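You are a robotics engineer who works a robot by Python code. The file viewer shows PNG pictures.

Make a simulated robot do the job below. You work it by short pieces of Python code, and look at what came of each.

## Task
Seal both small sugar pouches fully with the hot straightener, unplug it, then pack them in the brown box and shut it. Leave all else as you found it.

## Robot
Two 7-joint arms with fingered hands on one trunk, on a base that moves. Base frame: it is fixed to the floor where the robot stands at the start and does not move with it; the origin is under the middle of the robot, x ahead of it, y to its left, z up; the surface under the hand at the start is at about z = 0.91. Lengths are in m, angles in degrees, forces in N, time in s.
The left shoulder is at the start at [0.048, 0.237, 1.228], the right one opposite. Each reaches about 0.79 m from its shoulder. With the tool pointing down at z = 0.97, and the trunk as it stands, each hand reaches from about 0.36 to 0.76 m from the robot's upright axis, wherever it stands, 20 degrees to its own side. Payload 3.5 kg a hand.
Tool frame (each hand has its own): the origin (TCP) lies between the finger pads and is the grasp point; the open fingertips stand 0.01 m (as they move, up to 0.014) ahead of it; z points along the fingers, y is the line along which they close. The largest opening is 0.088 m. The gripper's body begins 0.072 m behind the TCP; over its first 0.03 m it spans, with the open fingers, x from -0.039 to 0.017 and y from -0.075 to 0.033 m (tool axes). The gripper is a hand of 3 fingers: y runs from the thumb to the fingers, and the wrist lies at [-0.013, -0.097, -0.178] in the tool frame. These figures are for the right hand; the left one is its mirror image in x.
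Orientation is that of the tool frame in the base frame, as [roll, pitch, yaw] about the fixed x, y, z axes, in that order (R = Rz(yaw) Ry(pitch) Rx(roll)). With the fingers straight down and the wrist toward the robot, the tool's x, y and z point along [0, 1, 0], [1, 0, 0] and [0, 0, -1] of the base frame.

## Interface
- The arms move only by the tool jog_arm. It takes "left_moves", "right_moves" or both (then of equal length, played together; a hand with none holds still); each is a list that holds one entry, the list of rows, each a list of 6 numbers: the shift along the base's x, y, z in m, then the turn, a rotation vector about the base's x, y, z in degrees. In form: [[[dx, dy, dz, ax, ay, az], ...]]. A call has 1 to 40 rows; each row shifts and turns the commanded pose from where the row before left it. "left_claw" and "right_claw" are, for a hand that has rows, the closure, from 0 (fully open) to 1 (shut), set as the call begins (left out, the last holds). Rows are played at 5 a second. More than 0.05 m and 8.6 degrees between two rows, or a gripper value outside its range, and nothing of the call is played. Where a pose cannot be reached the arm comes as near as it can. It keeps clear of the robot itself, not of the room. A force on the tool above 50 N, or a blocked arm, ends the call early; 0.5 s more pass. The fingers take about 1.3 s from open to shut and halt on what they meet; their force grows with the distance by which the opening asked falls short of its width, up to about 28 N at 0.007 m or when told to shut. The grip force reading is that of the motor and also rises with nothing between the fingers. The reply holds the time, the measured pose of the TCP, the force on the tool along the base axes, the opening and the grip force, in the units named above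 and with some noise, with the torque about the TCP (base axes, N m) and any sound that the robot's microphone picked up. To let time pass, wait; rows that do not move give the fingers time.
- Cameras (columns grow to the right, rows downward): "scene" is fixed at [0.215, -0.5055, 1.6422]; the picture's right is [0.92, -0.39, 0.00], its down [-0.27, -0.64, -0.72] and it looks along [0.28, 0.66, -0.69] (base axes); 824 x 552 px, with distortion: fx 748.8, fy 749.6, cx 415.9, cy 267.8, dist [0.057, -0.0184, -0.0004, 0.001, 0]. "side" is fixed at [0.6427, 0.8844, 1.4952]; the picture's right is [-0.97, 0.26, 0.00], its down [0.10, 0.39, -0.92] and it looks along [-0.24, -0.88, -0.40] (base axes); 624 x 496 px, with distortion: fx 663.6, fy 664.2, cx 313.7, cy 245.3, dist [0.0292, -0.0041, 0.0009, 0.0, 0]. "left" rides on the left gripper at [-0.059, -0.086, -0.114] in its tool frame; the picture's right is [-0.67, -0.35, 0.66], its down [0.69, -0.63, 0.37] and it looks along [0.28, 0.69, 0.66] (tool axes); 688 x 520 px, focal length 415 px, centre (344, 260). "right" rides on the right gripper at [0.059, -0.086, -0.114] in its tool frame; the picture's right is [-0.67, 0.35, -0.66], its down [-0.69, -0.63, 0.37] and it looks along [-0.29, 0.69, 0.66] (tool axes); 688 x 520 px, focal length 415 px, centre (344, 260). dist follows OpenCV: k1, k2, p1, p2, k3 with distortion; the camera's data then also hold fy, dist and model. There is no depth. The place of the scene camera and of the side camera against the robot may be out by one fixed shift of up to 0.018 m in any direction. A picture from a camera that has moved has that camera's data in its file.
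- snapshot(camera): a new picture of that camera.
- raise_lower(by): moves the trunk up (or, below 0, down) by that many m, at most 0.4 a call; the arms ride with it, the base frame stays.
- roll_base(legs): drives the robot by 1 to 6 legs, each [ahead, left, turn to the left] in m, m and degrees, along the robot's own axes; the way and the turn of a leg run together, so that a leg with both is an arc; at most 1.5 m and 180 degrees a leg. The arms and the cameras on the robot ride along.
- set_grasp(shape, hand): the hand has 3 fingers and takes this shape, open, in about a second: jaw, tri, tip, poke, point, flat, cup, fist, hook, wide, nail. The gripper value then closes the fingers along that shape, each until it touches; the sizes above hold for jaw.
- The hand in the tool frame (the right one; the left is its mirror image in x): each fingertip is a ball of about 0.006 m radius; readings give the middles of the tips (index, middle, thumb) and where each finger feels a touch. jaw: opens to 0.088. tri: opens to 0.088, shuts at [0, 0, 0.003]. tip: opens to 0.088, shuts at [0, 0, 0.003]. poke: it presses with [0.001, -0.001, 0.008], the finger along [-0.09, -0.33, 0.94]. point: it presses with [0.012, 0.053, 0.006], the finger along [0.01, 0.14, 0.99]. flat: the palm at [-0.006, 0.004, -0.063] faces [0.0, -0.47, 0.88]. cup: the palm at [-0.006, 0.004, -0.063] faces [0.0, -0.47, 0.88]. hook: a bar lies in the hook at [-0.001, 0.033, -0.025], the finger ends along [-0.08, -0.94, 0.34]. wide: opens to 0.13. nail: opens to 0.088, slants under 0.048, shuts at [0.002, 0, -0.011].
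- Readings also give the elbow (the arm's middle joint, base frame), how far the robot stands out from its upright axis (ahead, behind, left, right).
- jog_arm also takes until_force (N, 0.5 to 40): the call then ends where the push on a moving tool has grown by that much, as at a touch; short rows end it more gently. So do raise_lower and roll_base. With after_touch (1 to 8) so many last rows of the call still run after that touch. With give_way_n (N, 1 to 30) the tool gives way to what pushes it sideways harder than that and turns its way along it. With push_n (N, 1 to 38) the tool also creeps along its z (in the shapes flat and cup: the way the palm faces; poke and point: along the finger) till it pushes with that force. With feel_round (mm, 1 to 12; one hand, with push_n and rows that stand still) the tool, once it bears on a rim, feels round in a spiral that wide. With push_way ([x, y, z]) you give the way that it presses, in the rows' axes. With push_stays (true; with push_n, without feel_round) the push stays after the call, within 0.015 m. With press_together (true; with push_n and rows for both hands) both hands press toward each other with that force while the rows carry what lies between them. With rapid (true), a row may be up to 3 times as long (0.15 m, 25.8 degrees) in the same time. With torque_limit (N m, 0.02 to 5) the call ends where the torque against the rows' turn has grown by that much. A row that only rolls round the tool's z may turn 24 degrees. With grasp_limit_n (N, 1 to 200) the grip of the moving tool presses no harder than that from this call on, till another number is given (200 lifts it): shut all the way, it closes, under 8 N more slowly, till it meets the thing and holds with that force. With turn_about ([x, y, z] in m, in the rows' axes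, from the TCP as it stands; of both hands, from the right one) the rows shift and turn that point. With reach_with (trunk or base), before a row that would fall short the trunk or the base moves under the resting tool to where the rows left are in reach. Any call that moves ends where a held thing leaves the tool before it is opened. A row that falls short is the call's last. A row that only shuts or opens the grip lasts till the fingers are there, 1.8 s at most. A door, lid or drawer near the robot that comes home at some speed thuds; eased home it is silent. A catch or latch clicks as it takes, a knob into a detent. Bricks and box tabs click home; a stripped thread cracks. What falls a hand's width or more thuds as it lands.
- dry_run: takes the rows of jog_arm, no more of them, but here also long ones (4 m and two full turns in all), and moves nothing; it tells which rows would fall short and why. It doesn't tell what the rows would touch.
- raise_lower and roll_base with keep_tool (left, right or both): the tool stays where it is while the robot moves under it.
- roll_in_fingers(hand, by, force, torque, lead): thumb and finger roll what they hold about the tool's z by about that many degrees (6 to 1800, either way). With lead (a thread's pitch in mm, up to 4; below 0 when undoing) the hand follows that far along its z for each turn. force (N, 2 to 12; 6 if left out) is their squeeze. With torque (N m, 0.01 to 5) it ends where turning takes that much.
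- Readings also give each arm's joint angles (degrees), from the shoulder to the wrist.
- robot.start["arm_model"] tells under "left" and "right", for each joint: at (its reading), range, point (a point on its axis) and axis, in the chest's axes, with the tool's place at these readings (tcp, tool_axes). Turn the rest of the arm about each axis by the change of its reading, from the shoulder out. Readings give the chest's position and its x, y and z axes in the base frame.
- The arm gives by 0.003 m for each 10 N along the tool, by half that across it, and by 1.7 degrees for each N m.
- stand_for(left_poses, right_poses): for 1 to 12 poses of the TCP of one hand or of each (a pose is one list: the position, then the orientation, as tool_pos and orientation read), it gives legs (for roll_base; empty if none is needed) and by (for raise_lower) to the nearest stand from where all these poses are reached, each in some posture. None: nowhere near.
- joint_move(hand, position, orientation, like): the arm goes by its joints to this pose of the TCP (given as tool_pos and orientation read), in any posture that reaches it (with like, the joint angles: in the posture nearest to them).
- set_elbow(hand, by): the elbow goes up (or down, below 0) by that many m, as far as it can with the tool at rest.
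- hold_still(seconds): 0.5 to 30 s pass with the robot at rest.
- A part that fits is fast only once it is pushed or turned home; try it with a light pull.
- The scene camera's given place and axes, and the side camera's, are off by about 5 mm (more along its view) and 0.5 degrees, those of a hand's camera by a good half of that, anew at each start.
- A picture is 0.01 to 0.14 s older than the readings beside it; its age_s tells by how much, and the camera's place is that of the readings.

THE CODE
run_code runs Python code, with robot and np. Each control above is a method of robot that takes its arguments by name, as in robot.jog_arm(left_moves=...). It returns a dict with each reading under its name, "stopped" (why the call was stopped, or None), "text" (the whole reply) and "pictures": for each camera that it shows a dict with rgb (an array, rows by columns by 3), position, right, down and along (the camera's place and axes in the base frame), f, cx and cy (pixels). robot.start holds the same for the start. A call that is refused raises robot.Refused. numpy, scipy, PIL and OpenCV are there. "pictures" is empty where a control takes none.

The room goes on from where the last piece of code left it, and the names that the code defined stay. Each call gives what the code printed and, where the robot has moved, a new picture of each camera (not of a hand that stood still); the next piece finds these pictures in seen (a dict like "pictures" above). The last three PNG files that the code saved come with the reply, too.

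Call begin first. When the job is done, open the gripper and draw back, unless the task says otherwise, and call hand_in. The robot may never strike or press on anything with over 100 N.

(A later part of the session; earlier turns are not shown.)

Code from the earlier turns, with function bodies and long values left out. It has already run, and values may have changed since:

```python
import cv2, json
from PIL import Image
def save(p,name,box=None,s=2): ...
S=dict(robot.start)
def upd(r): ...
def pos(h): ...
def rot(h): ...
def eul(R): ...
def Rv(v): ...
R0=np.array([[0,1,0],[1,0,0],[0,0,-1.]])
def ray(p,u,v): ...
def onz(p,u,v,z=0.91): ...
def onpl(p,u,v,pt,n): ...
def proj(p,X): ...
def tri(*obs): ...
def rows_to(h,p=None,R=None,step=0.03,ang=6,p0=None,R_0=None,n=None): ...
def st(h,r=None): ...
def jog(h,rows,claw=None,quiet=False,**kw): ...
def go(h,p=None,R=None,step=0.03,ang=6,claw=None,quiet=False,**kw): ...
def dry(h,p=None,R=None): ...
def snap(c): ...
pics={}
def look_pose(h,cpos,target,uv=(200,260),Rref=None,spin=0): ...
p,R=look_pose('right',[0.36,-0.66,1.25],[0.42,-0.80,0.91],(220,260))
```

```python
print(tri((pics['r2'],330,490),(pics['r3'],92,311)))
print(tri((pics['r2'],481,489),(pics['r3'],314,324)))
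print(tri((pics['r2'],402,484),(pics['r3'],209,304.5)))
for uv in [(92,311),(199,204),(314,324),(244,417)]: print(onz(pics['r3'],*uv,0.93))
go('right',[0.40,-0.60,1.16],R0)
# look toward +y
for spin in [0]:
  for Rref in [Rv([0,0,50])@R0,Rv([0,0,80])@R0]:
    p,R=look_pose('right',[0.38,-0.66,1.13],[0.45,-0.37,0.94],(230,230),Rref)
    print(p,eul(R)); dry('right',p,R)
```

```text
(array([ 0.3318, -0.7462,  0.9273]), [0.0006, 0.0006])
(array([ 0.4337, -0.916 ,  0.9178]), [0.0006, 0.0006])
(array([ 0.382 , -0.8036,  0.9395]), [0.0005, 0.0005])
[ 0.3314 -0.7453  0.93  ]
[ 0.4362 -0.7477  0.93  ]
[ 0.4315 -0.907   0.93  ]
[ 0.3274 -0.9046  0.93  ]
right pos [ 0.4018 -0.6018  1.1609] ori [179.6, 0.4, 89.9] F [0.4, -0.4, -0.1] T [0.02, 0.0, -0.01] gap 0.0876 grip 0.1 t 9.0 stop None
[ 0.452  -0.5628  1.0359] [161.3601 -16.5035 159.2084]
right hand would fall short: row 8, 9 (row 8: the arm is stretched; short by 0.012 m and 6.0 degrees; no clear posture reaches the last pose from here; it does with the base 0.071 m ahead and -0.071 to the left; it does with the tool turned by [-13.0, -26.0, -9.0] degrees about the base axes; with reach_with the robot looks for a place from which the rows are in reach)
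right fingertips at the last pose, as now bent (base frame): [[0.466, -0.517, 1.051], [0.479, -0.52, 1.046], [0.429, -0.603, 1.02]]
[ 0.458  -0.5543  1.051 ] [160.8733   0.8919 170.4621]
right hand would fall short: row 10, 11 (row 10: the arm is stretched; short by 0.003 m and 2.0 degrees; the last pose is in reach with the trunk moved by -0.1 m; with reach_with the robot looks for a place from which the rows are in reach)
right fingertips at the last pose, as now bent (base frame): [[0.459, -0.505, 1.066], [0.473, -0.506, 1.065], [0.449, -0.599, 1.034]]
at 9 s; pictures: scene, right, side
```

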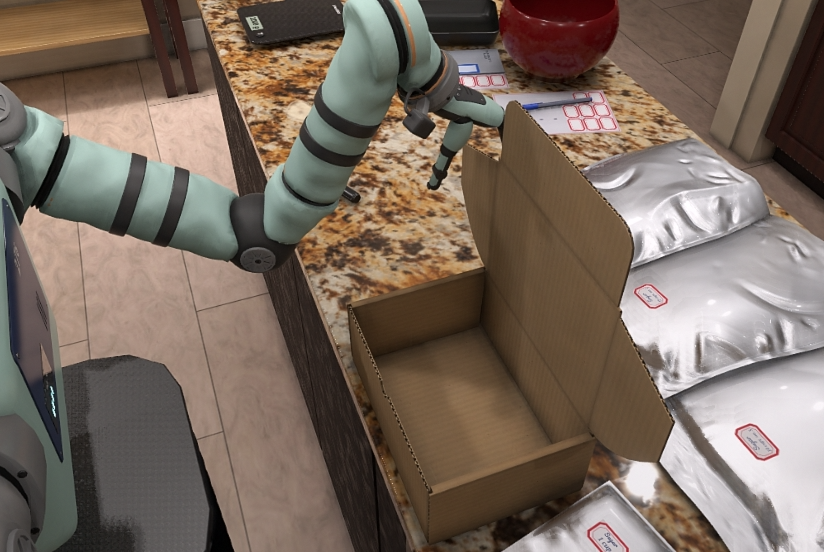

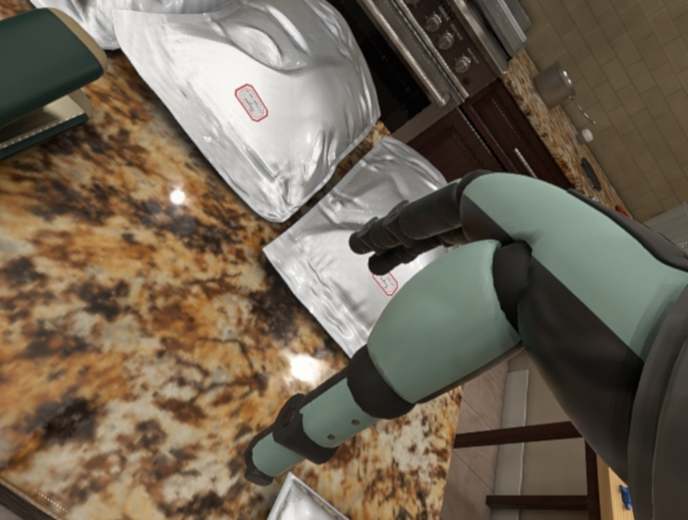

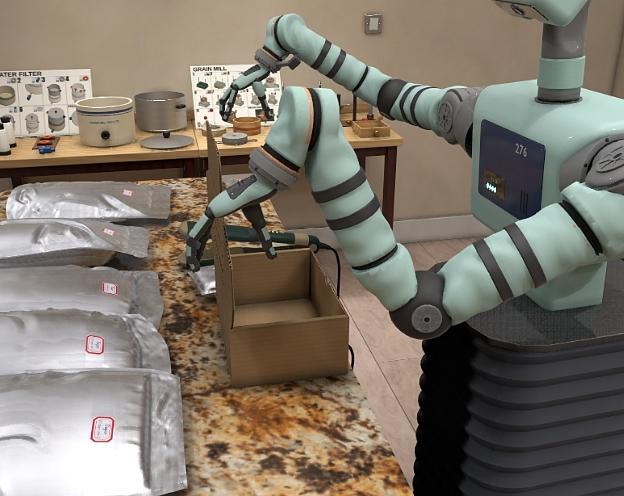

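```python
pics['r4']=seen['right']
go('left',pos('left')+[0,0.06,0.02],step=0.02)
p,R=look_pose('left',[0.40,0.32,1.36],[0.58,0.45,0.91],(440,200))
print(p,eul(R)); r=dry('left',p,R)
```

```text
left pos [0.5387 0.1631 1.1557] ori [-179.9, -0.1, 90.0] F [-0.3, 0.8, 0.6] T [0.02, 0.06, 0.05] gap 0.0878 grip 0.1 t 10.8 stop None
[0.4298 0.4114 1.2365] [-160.0201  -11.2039   97.9229]
left hand would fall short: row 1, 2, 3, 4, 5, 6 (row 1: the arm would meet the robot's body; short by 0.016 m and 1.0 degrees; another posture of the arm reaches the last pose; with reach_with the robot looks for a place from which the rows are in reach)
left fingertips at the last pose, as now bent (base frame): [[0.474, 0.417, 1.217], [0.472, 0.431, 1.219], [0.382, 0.402, 1.252]]
at 11 s; pictures: scene, left, side
```

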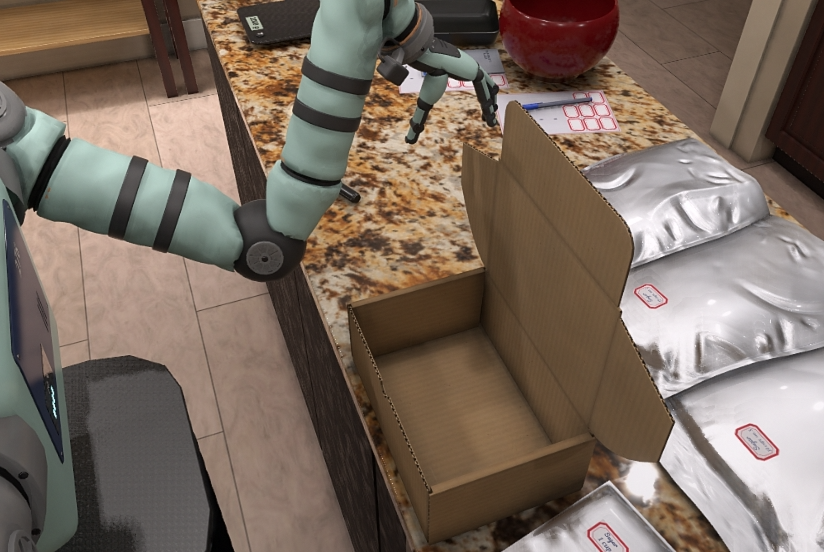

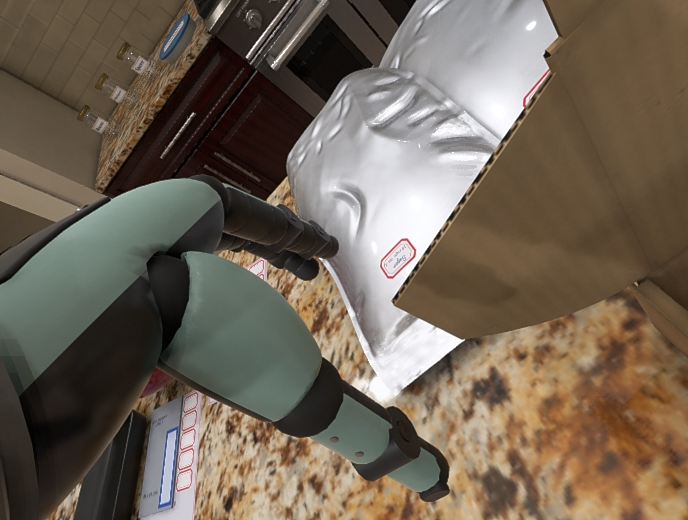

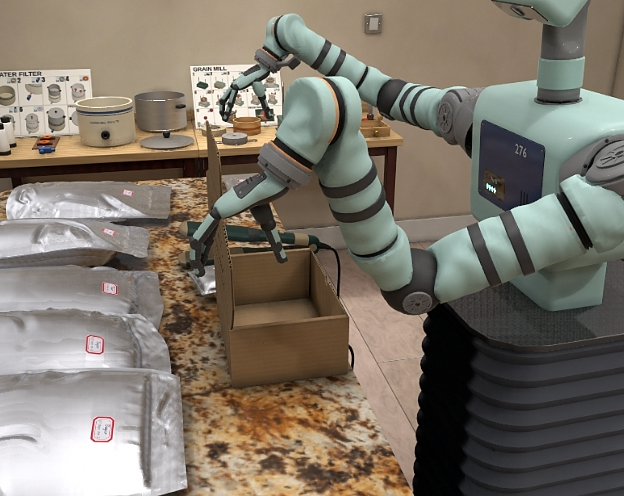

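```python
print(S['left_joint angles'],S['right_joint angles'])
go('left',[0.54,0.30,1.25])
print(S['left_joint angles'])
try:
    r=upd(robot.joint_move(hand='left',position=list(map(float,p)),orientation=list(map(float,eul(R))),like=[40,75,0,115,115,-118,82]))
    print(r['text'])
except robot.Refused as e: print(e)
pics['l1']=snap('left'); save(pics['l1'],'a.png',None,2)
```

```text
[65.3, -10.4, 22.2, 103.7, 52.5, -165.4, 64.6] [4.2, 82.6, 32.8, 84.6, 115.1, -102.1, 23.4]
left pos [0.5408 0.299  1.2494] ori [-179.8, -0.1, 90.0] F [-0.2, 0.7, 0.8] T [0.0, -0.02, -0.02] gap 0.0878 grip 0.0 t 12.6 stop None
[89.6, -1.8, 53.6, 94.4, 34.4, -165.4, 34.9]
clock: 15.2
left_tool_pos: [0.4297, 0.4118, 1.2366]
left_orientation: [-160.1, -11.1, 98.2]
left_wrist_force: [-0.6, -0.1, -0.5]
left_torque: [0.0, -0.01, 0.0]
left_finger_gap: 0.0878
left_grip_force: 0.0
left_shape: jaw
left_fingertips: [[-0.0053, 0.0491, 0.0017], [0.0097, 0.05, 0.0024], [-0.0005, -0.0504, 0.0004]]
left_joint angles: [72.3, 85.3, -34.1, 97.6, 140.3, -144.8, 90.1]
left_elbow: [0.1788, 0.5027, 1.2965]
right_tool_pos: [0.4028, -0.5995, 1.1598]
right_orientation: [179.8, 0.1, 89.9]
right_wrist_force: [-0.4, 0.0, -0.3]
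right_torque: [-0.01, -0.02, -0.02]
right_finger_gap: 0.0876
right_grip_force: 0.1
right_shape: jaw
right_fingertips: [[0.0047, 0.0485, 0.0017], [-0.009, 0.0498, 0.0026], [0.0001, -0.0499, 0.0009]]
right_joint angles: [4.9, 81.3, 31.8, 84.6, 114.0, -101.9, 22.9]
right_elbow: [0.0639, -0.5425, 1.2]
trunk travel left (down, up): [-0.297, 0.158]
robot x, y, heading: [0.0014, 0.0001, -0.1]
stands out: [0.501, 0.23, 0.567, 0.668]
chest position: [-0.0094, -0.0014, 1.2292]
chest axes: [[0.998, 0.0001, -0.0637], [-0.0001, 1.0, 0.0007], [0.0637, -0.0007, 0.998]]
at 15 s; pictures: scene, left, side, a.png
```

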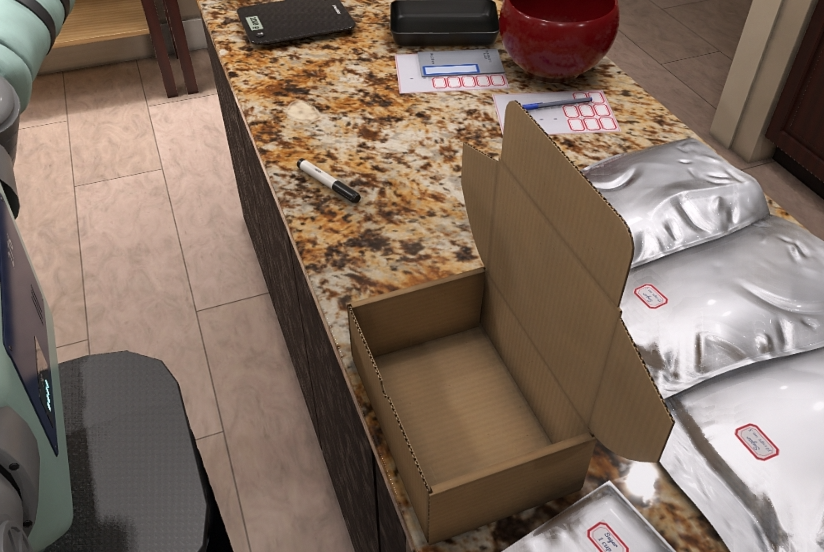

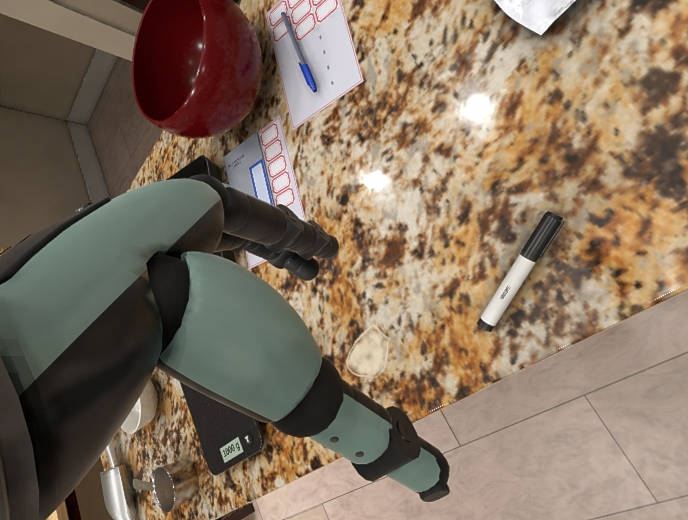

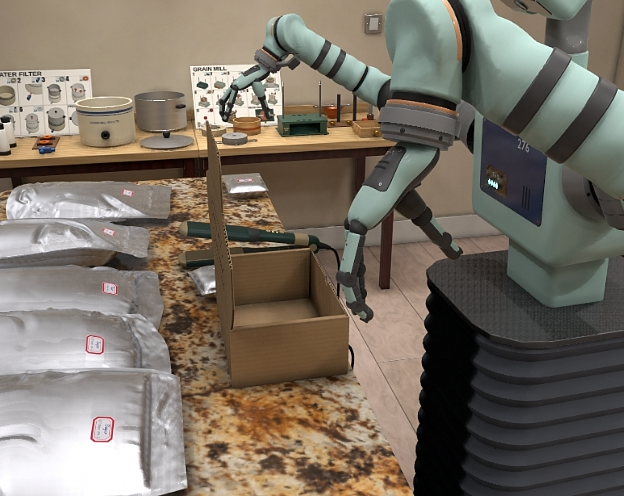

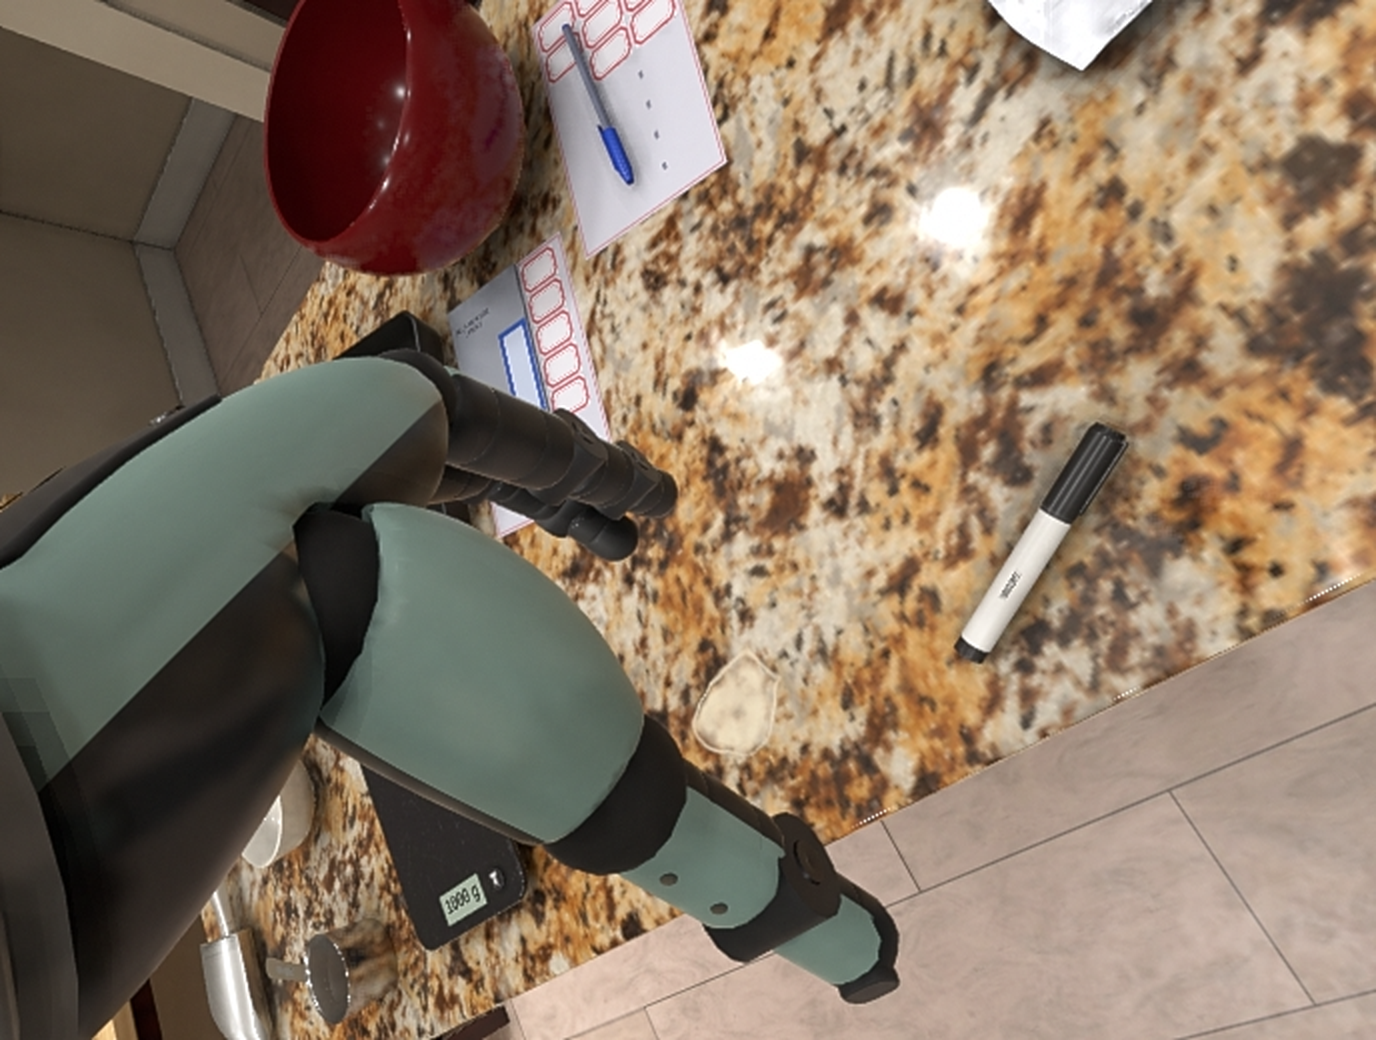

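```python
pics['side1']=seen['side']; pics['scene1']=seen['scene']
save(seen['side'],'b.png',(160,160,380,330),6)
for Rref in [Rv([0,0,30])@R0,Rv([0,0,60])@R0]:
    p,R=look_pose('right',[0.24,-0.62,1.15],[0.37,-0.30,0.85],(220,250),Rref)
    print(p,eul(R)); dry('right',p,R)
```

```text
[ 0.317  -0.5475  1.039 ] [168.986  -23.7792 141.278 ]
right hand would fall short: row 7 (row 7: joint 5 at its end (1 is at the shoulder); short by 0.004 m and 2.0 degrees; another posture of the arm reaches the last pose; with reach_with the robot looks for a place from which the rows are in reach)
right fingertips at the last pose, as now bent (base frame): [[0.343, -0.509, 1.049], [0.354, -0.516, 1.043], [0.28, -0.583, 1.031]]
[ 0.3259 -0.5378  1.0533] [166.295   -6.6194 157.2252]
right hand would fall short: row 9 (row 9: joint 5 at its end (1 is at the shoulder); short by 0.006 m and 3.0 degrees; another posture of the arm reaches the last pose; with reach_with the robot looks for a place from which the rows are in reach)
right fingertips at the last pose, as now bent (base frame): [[0.339, -0.492, 1.066], [0.352, -0.496, 1.063], [0.304, -0.582, 1.042]]
at 15 s; pictures: scene, side, b.png
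```

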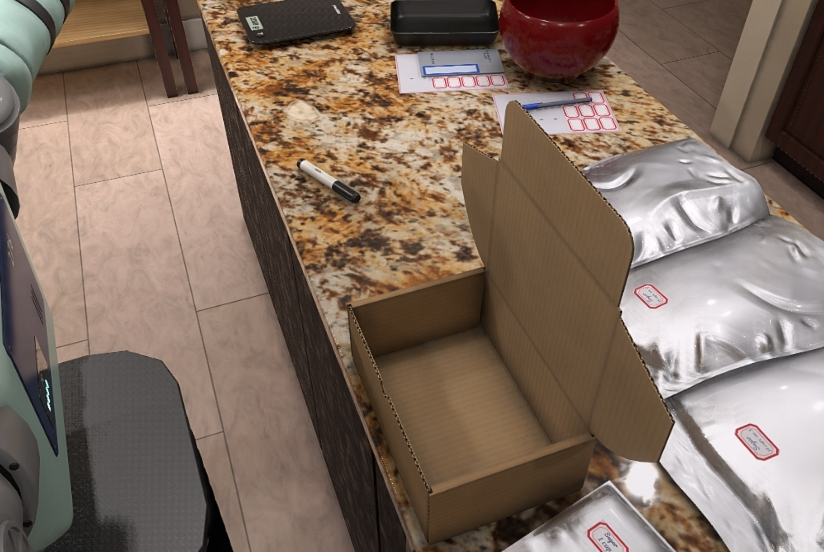

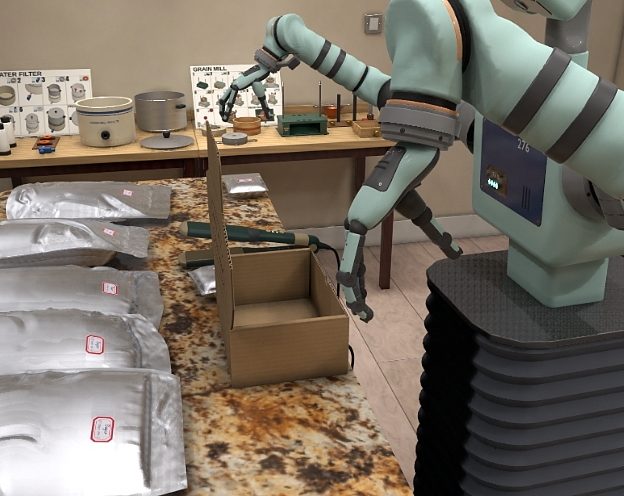

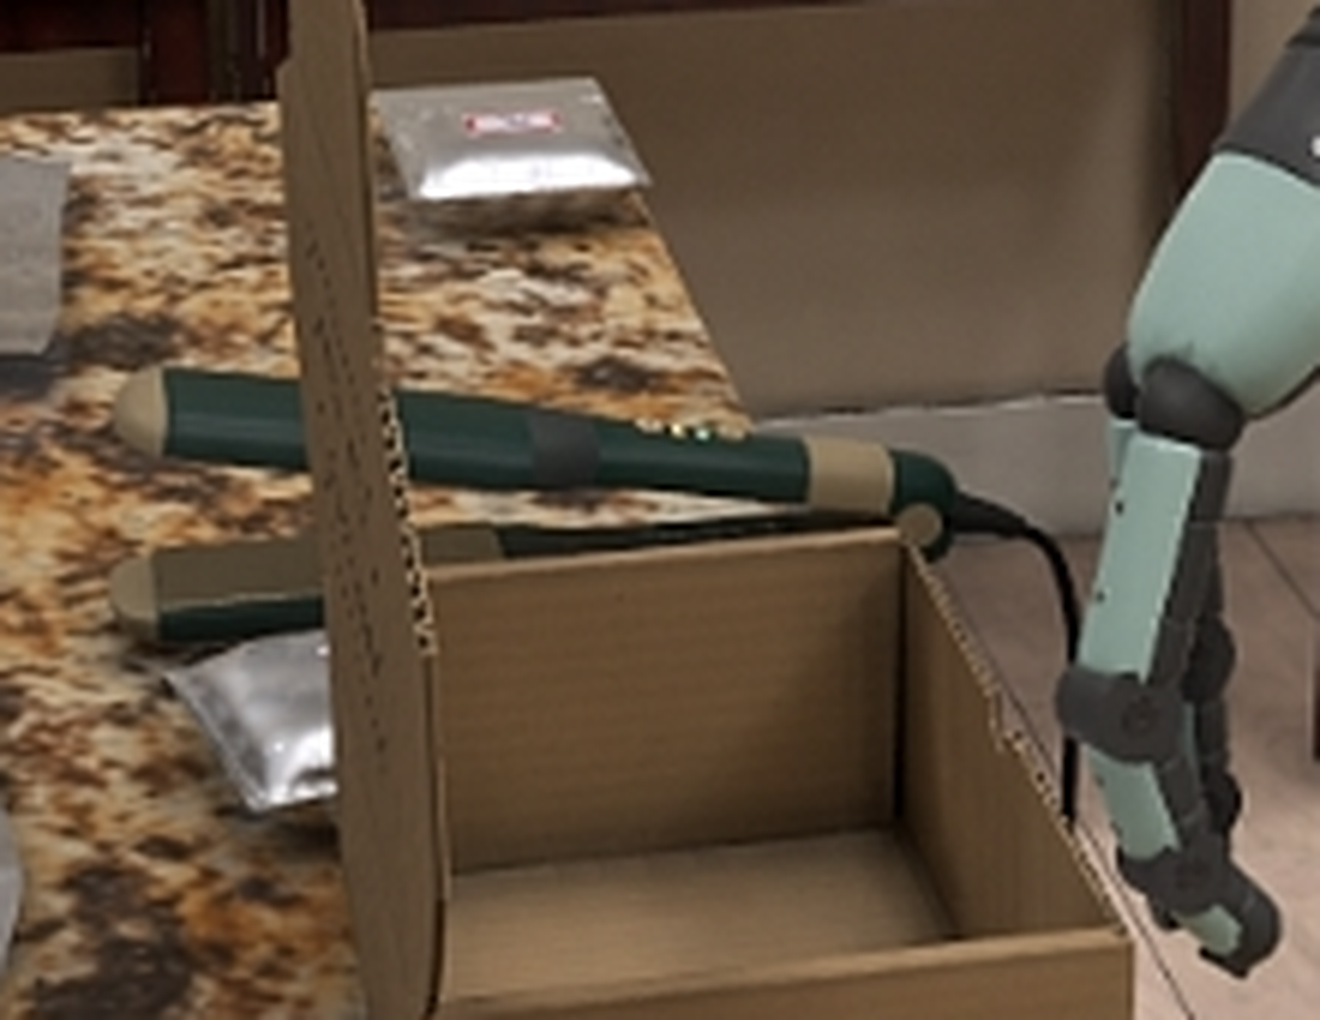

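```python
p,R=look_pose('right',[0.25,-0.60,1.17],[0.38,-0.30,0.87],(200,240),Rv([0,0,55])@R0)
print(p,eul(R)); dry('right',p,R)
go('right',p,R)
print(S['right_joint angles'])
pics['r5']=snap('right'); save(pics['r5'],'a.png',None,2)
```

```text
[ 0.3417 -0.5278  1.0707] [167.444   -7.1506 151.5259]
every row is in reach
right fingertips at the last pose, as now bent (base frame): [[0.359, -0.484, 1.082], [0.372, -0.489, 1.08], [0.315, -0.57, 1.061]]
right pos [ 0.3387 -0.5303  1.0703] ori [167.3, -7.3, 151.6] F [0.0, -0.3, 1.3] T [0.01, 0.03, -0.02] gap 0.0876 grip 0.1 t 18.5 stop None
[3.8, 70.7, 29.6, 75.8, 162.9, -131.9, -16.3]
at 19 s; pictures: scene, right, side, a.png
```

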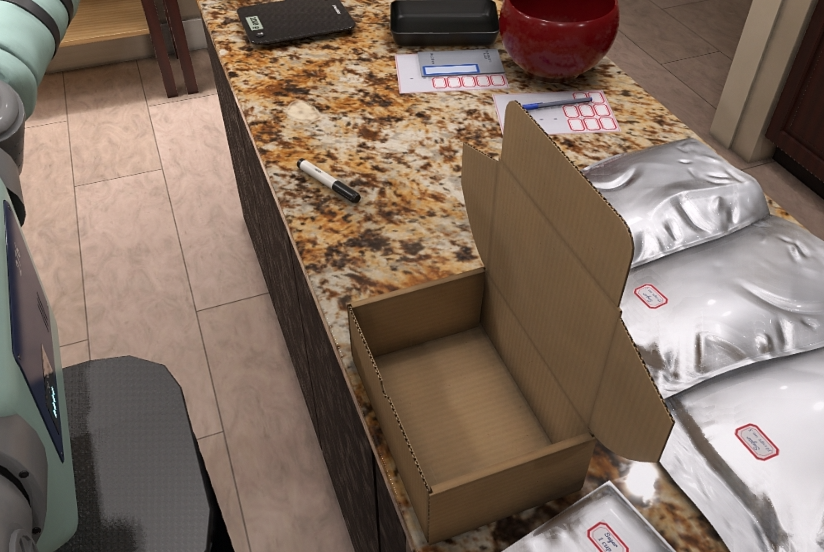

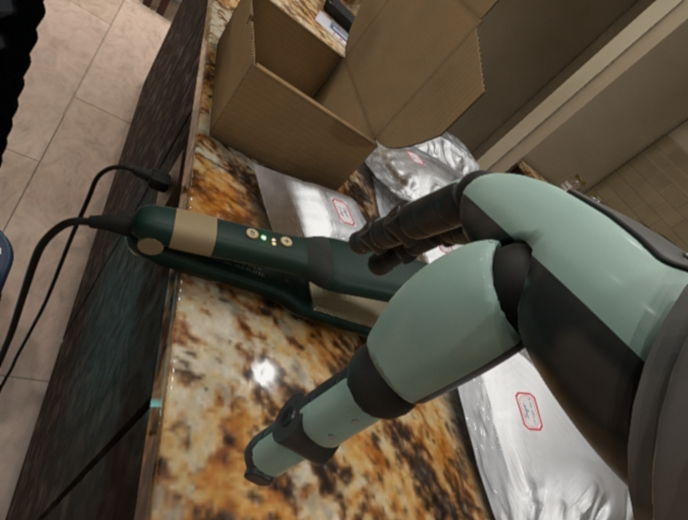

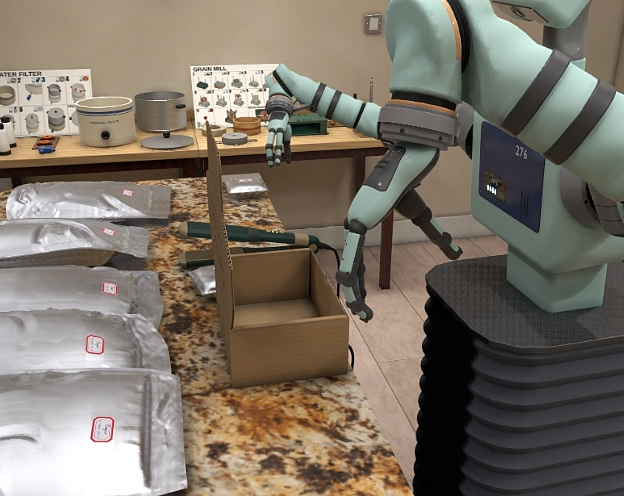

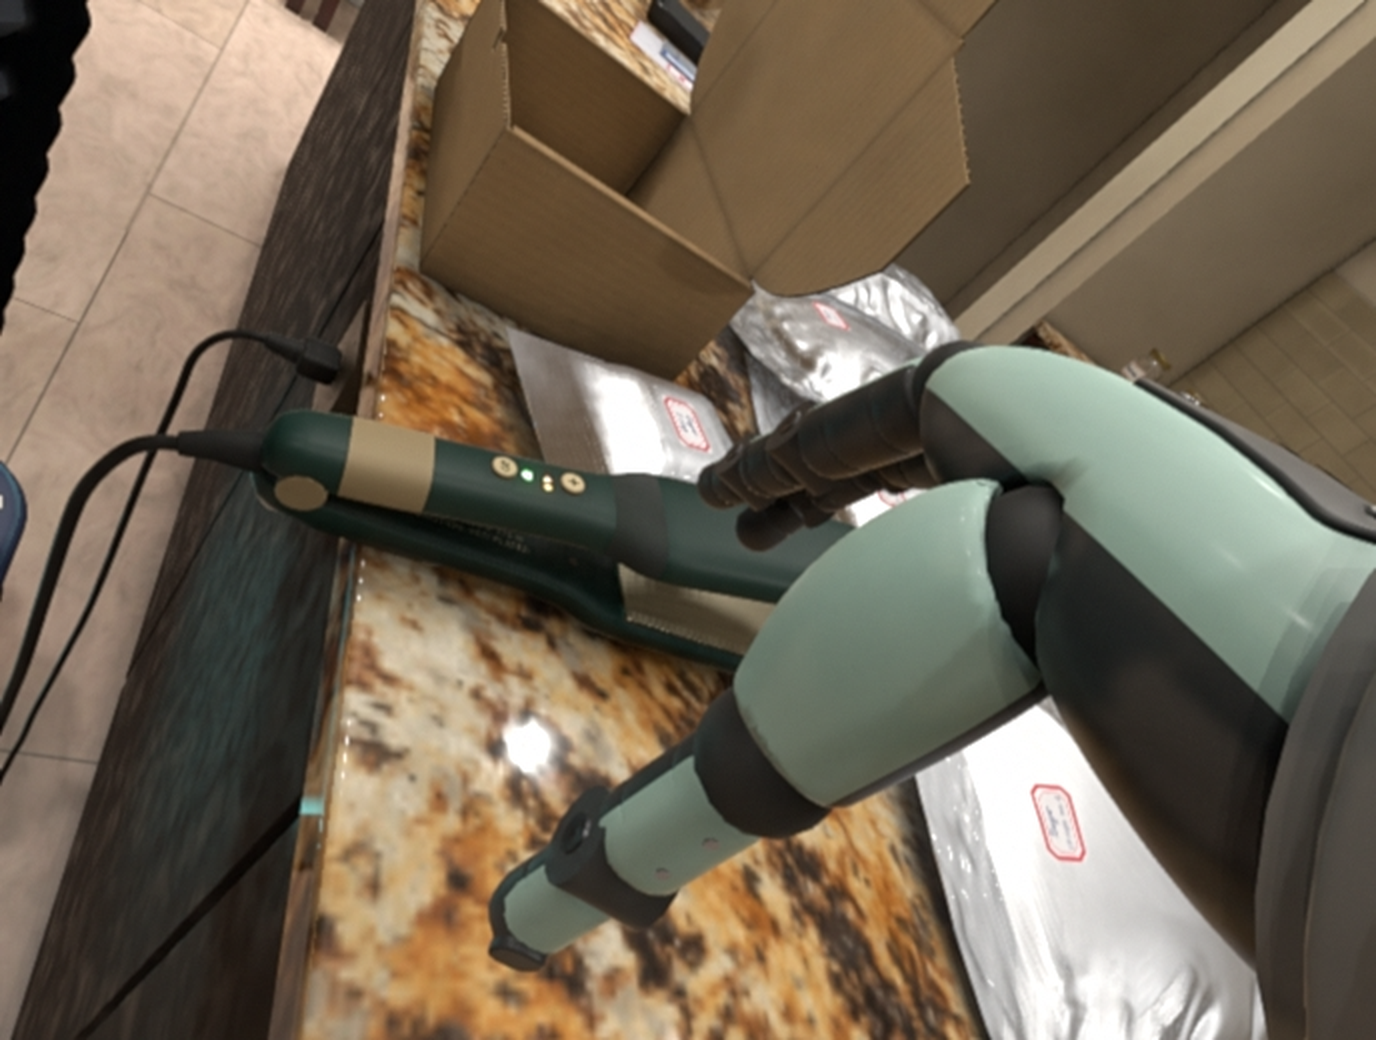

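```python
save(pics['r5'],'b.png',(60,140,400,360),4)
p,R=look_pose('right',[0.40,-0.62,1.09],[0.51,-0.375,0.94],(210,230),Rv([0,0,35])@R0)
print(p,eul(R)); dry('right',p,R)
p,R=look_pose('right',[0.42,-0.60,1.10],[0.51,-0.375,0.94],(220,130),Rv([0,0,45])@R0)
print(p,eul(R)); dry('right',p,R)
```

```text
[ 0.4945 -0.5361  1.0032] [157.0464 -18.731  146.2865]
right hand would fall short: row 4 (row 4: the arm is stretched; short by 0.035 m and 4.0 degrees; the last pose is in reach with the trunk moved by -0.1 m; with reach_with the robot looks for a place from which the rows are in reach)
right fingertips at the last pose, as now bent (base frame): [[0.52, -0.497, 1.023], [0.532, -0.503, 1.018], [0.463, -0.569, 0.986]]
[ 0.5126 -0.5442  0.9914] [172.0261  -8.6258 144.1511]
right hand would fall short: row 4 (row 4: the arm is stretched; short by 0.019 m and 1.0 degrees; the last pose is in reach with the trunk moved by -0.05 m; with reach_with the robot looks for a place from which the rows are in reach)
right fingertips at the last pose, as now bent (base frame): [[0.538, -0.5, 0.999], [0.55, -0.507, 0.996], [0.483, -0.582, 0.986]]
at 19 s; pictures: scene, side, b.png
```

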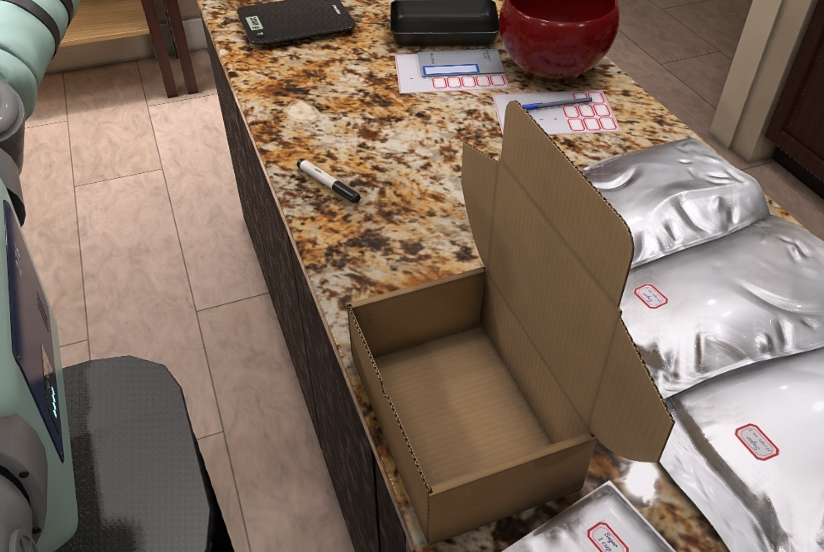

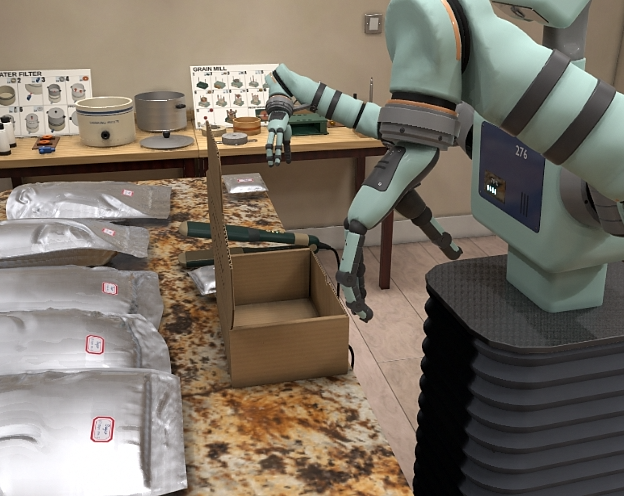

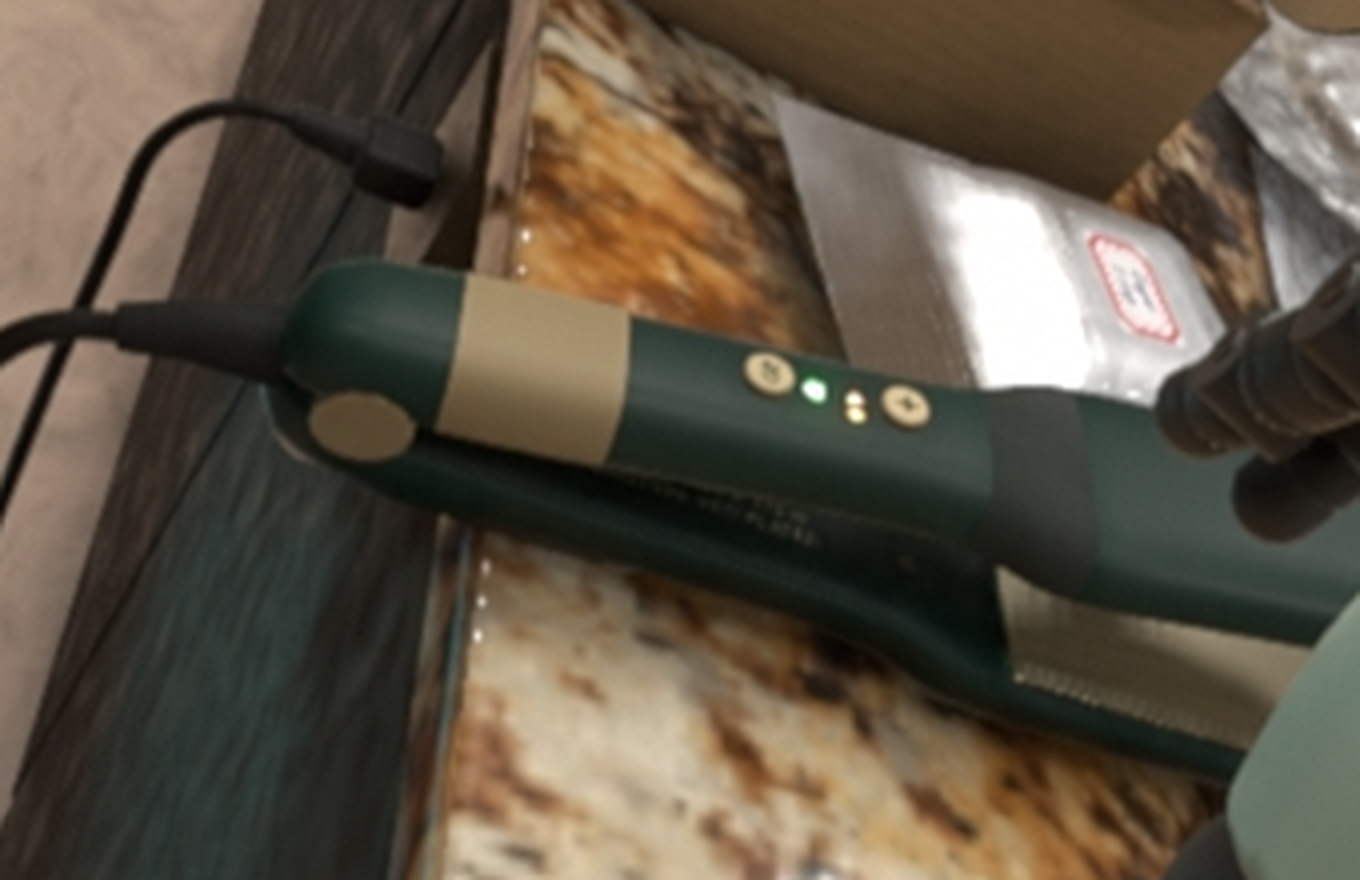

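```python
r=upd(robot.raise_lower(by=-0.07)); st('right'); st('left'); print(S['chest position'],S['chest axes'],S['right_elbow'])
p,R=look_pose('right',[0.40,-0.62,1.11],[0.51,-0.375,0.94],(220,150),Rv([0,0,45])@R0)
print(p,eul(R)); r=dry('right',p,R)
```

```text
right pos [ 0.3389 -0.5288  1.0032] ori [167.3, -6.8, 151.6] F [0.1, -0.1, -0.6] T [-0.02, 0.04, -0.03] gap 0.0876 grip 0.1 t 19.9 stop None
left pos [0.4294 0.4123 1.1676] ori [-160.1, -11.2, 98.2] F [-0.3, 0.6, -0.1] T [-0.01, 0.01, -0.01] gap 0.0878 grip 0.0 t 19.9 stop None
[0.0137, -0.0008, 1.1499] [[0.9903, 0.0001, -0.1393], [0.0, 1.0, 0.0005], [0.1393, -0.0005, 0.9903]] [0.064, -0.5272, 1.056]
[ 0.4966 -0.56    1.0072] [168.6771  -8.7275 144.108 ]
every row is in reach
right fingertips at the last pose, as now bent (base frame): [[0.523, -0.519, 1.014], [0.535, -0.526, 1.011], [0.467, -0.598, 0.995]]
at 20 s; pictures: scene, right, left, side
```

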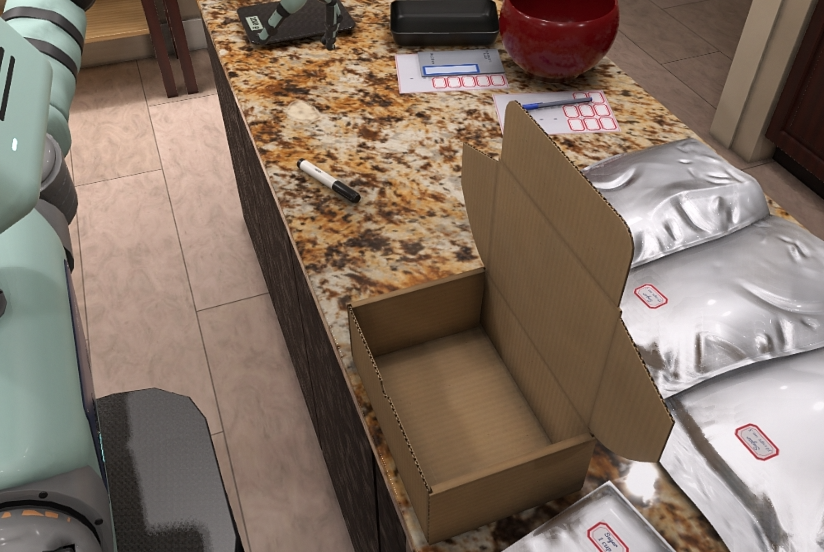

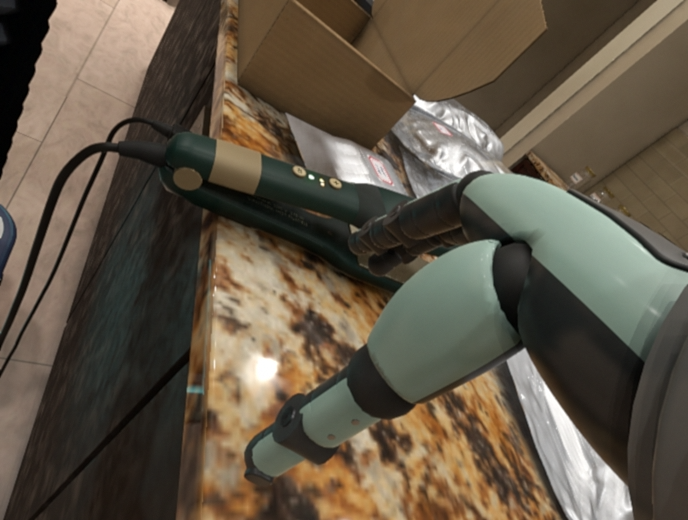

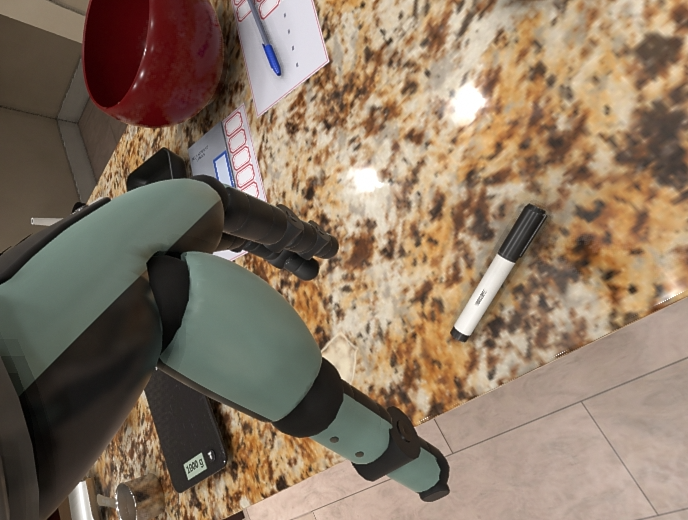

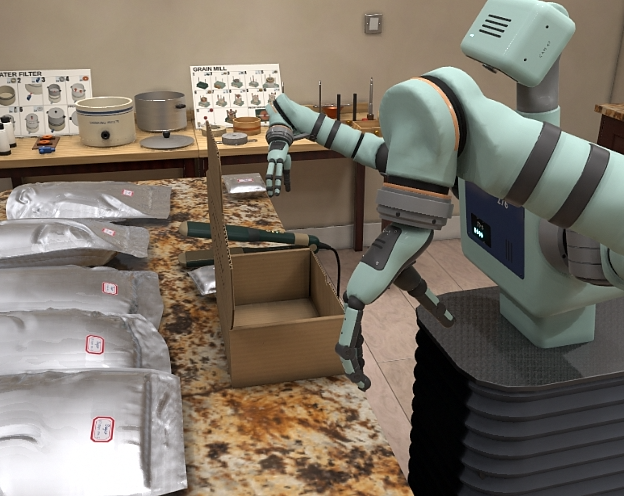

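```python
pics['r6']=seen['right']
go('right',p,R)
pics['r7']=snap('right'); save(pics['r7'],'a.png',(0,0,450,340),3)
p,R=look_pose('right',[0.46,-0.60,1.08],[0.52,-0.375,0.94],(220,150),Rv([0,0,45])@R0)
print(p,eul(R)); r=dry('right',p,R)
```

```text
right pos [ 0.5004 -0.5587  1.0046] ori [168.4, -9.3, 144.1] F [0.3, 0.3, 0.5] T [-0.02, -0.01, 0.01] gap 0.0879 grip 0.0 t 21.6 stop None
[ 0.5417 -0.5251  0.9742] [168.5005 -13.7611 150.3886]
right hand would fall short: row 1, 2 (row 1: the arm is stretched; short by 0.021 m and 2.0 degrees; the last pose is in reach with the trunk moved by -0.1 m; with reach_with the robot looks for a place from which the rows are in reach)
right fingertips at the last pose, as now bent (base frame): [[0.56, -0.483, 0.984], [0.572, -0.488, 0.98], [0.512, -0.567, 0.965]]
at 22 s; pictures: scene, right, side, a.png
```

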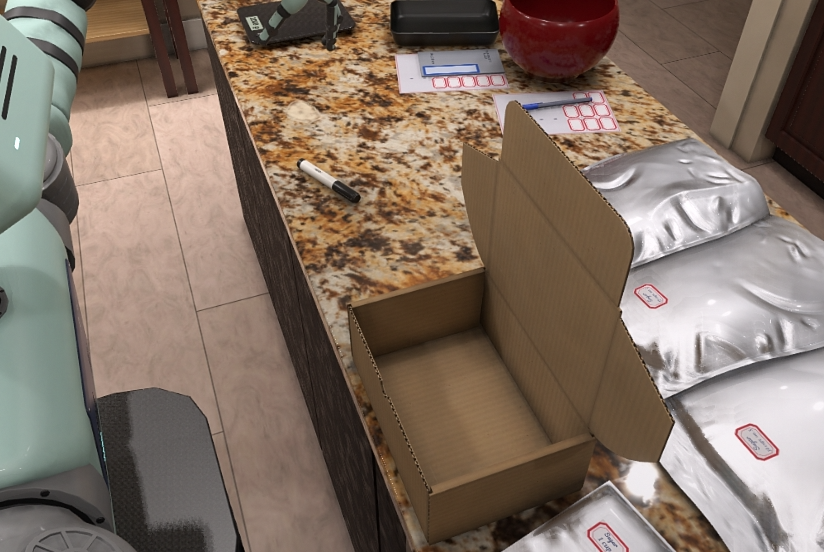

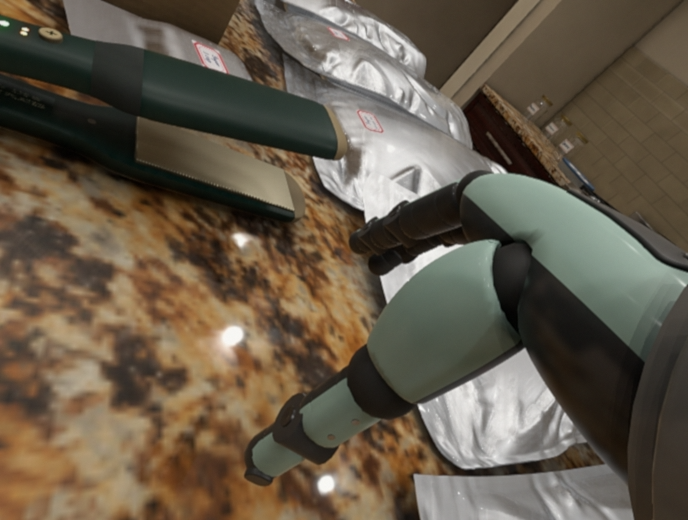

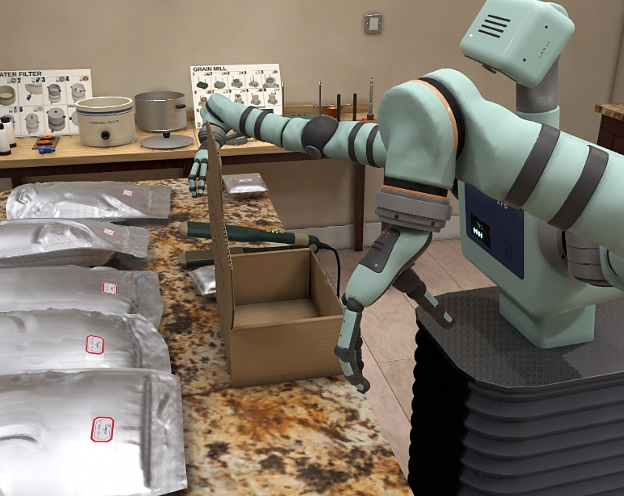

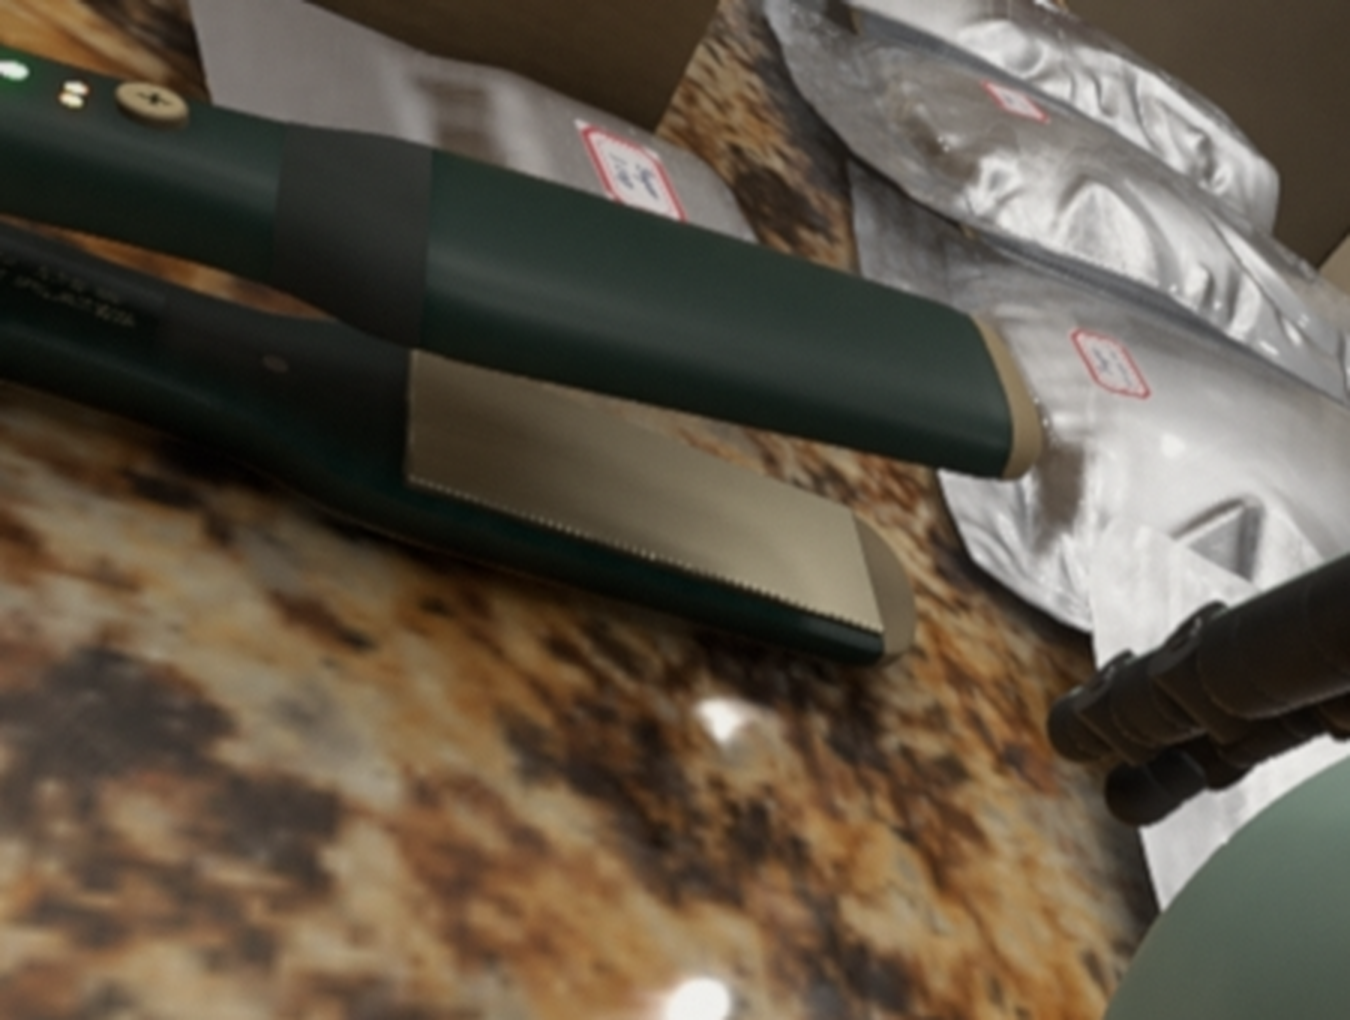

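```python
def crop(p,name,box,s):
    im=Image.fromarray(p['rgb']).crop(box); im=im.resize((im.width*s,im.height*s),Image.BICUBIC)
    a=np.array(im); g=20 if s>=4 else 50
    for x in range((box[0]//g+1)*g,box[2],g):
        X=int((x-box[0]+0.5)*s); cv2.line(a,(X,0),(X,12),(0,255,255),1); cv2.putText(a,str(x),(X-12,26),0,0.45,(0,255,255),1)
    for y in range((box[1]//g+1)*g,box[3],g):
        Y=int((y-box[1]+0.5)*s); cv2.line(a,(0,Y),(12,Y),(0,255,255),1); cv2.putText(a,str(y),(14,Y+5),0,0.45,(0,255,255),1)
    Image.fromarray(a).save(name)
crop(pics['r4'],'a.png',(0,0,160,170),6)
crop(pics['r0'],'b.png',(220,260,400,440),6)
crop(pics['r2'],'c.png',(60,0,280,190),6)
```

```text
at 22 s; pictures: a.png, b.png, c.png
```

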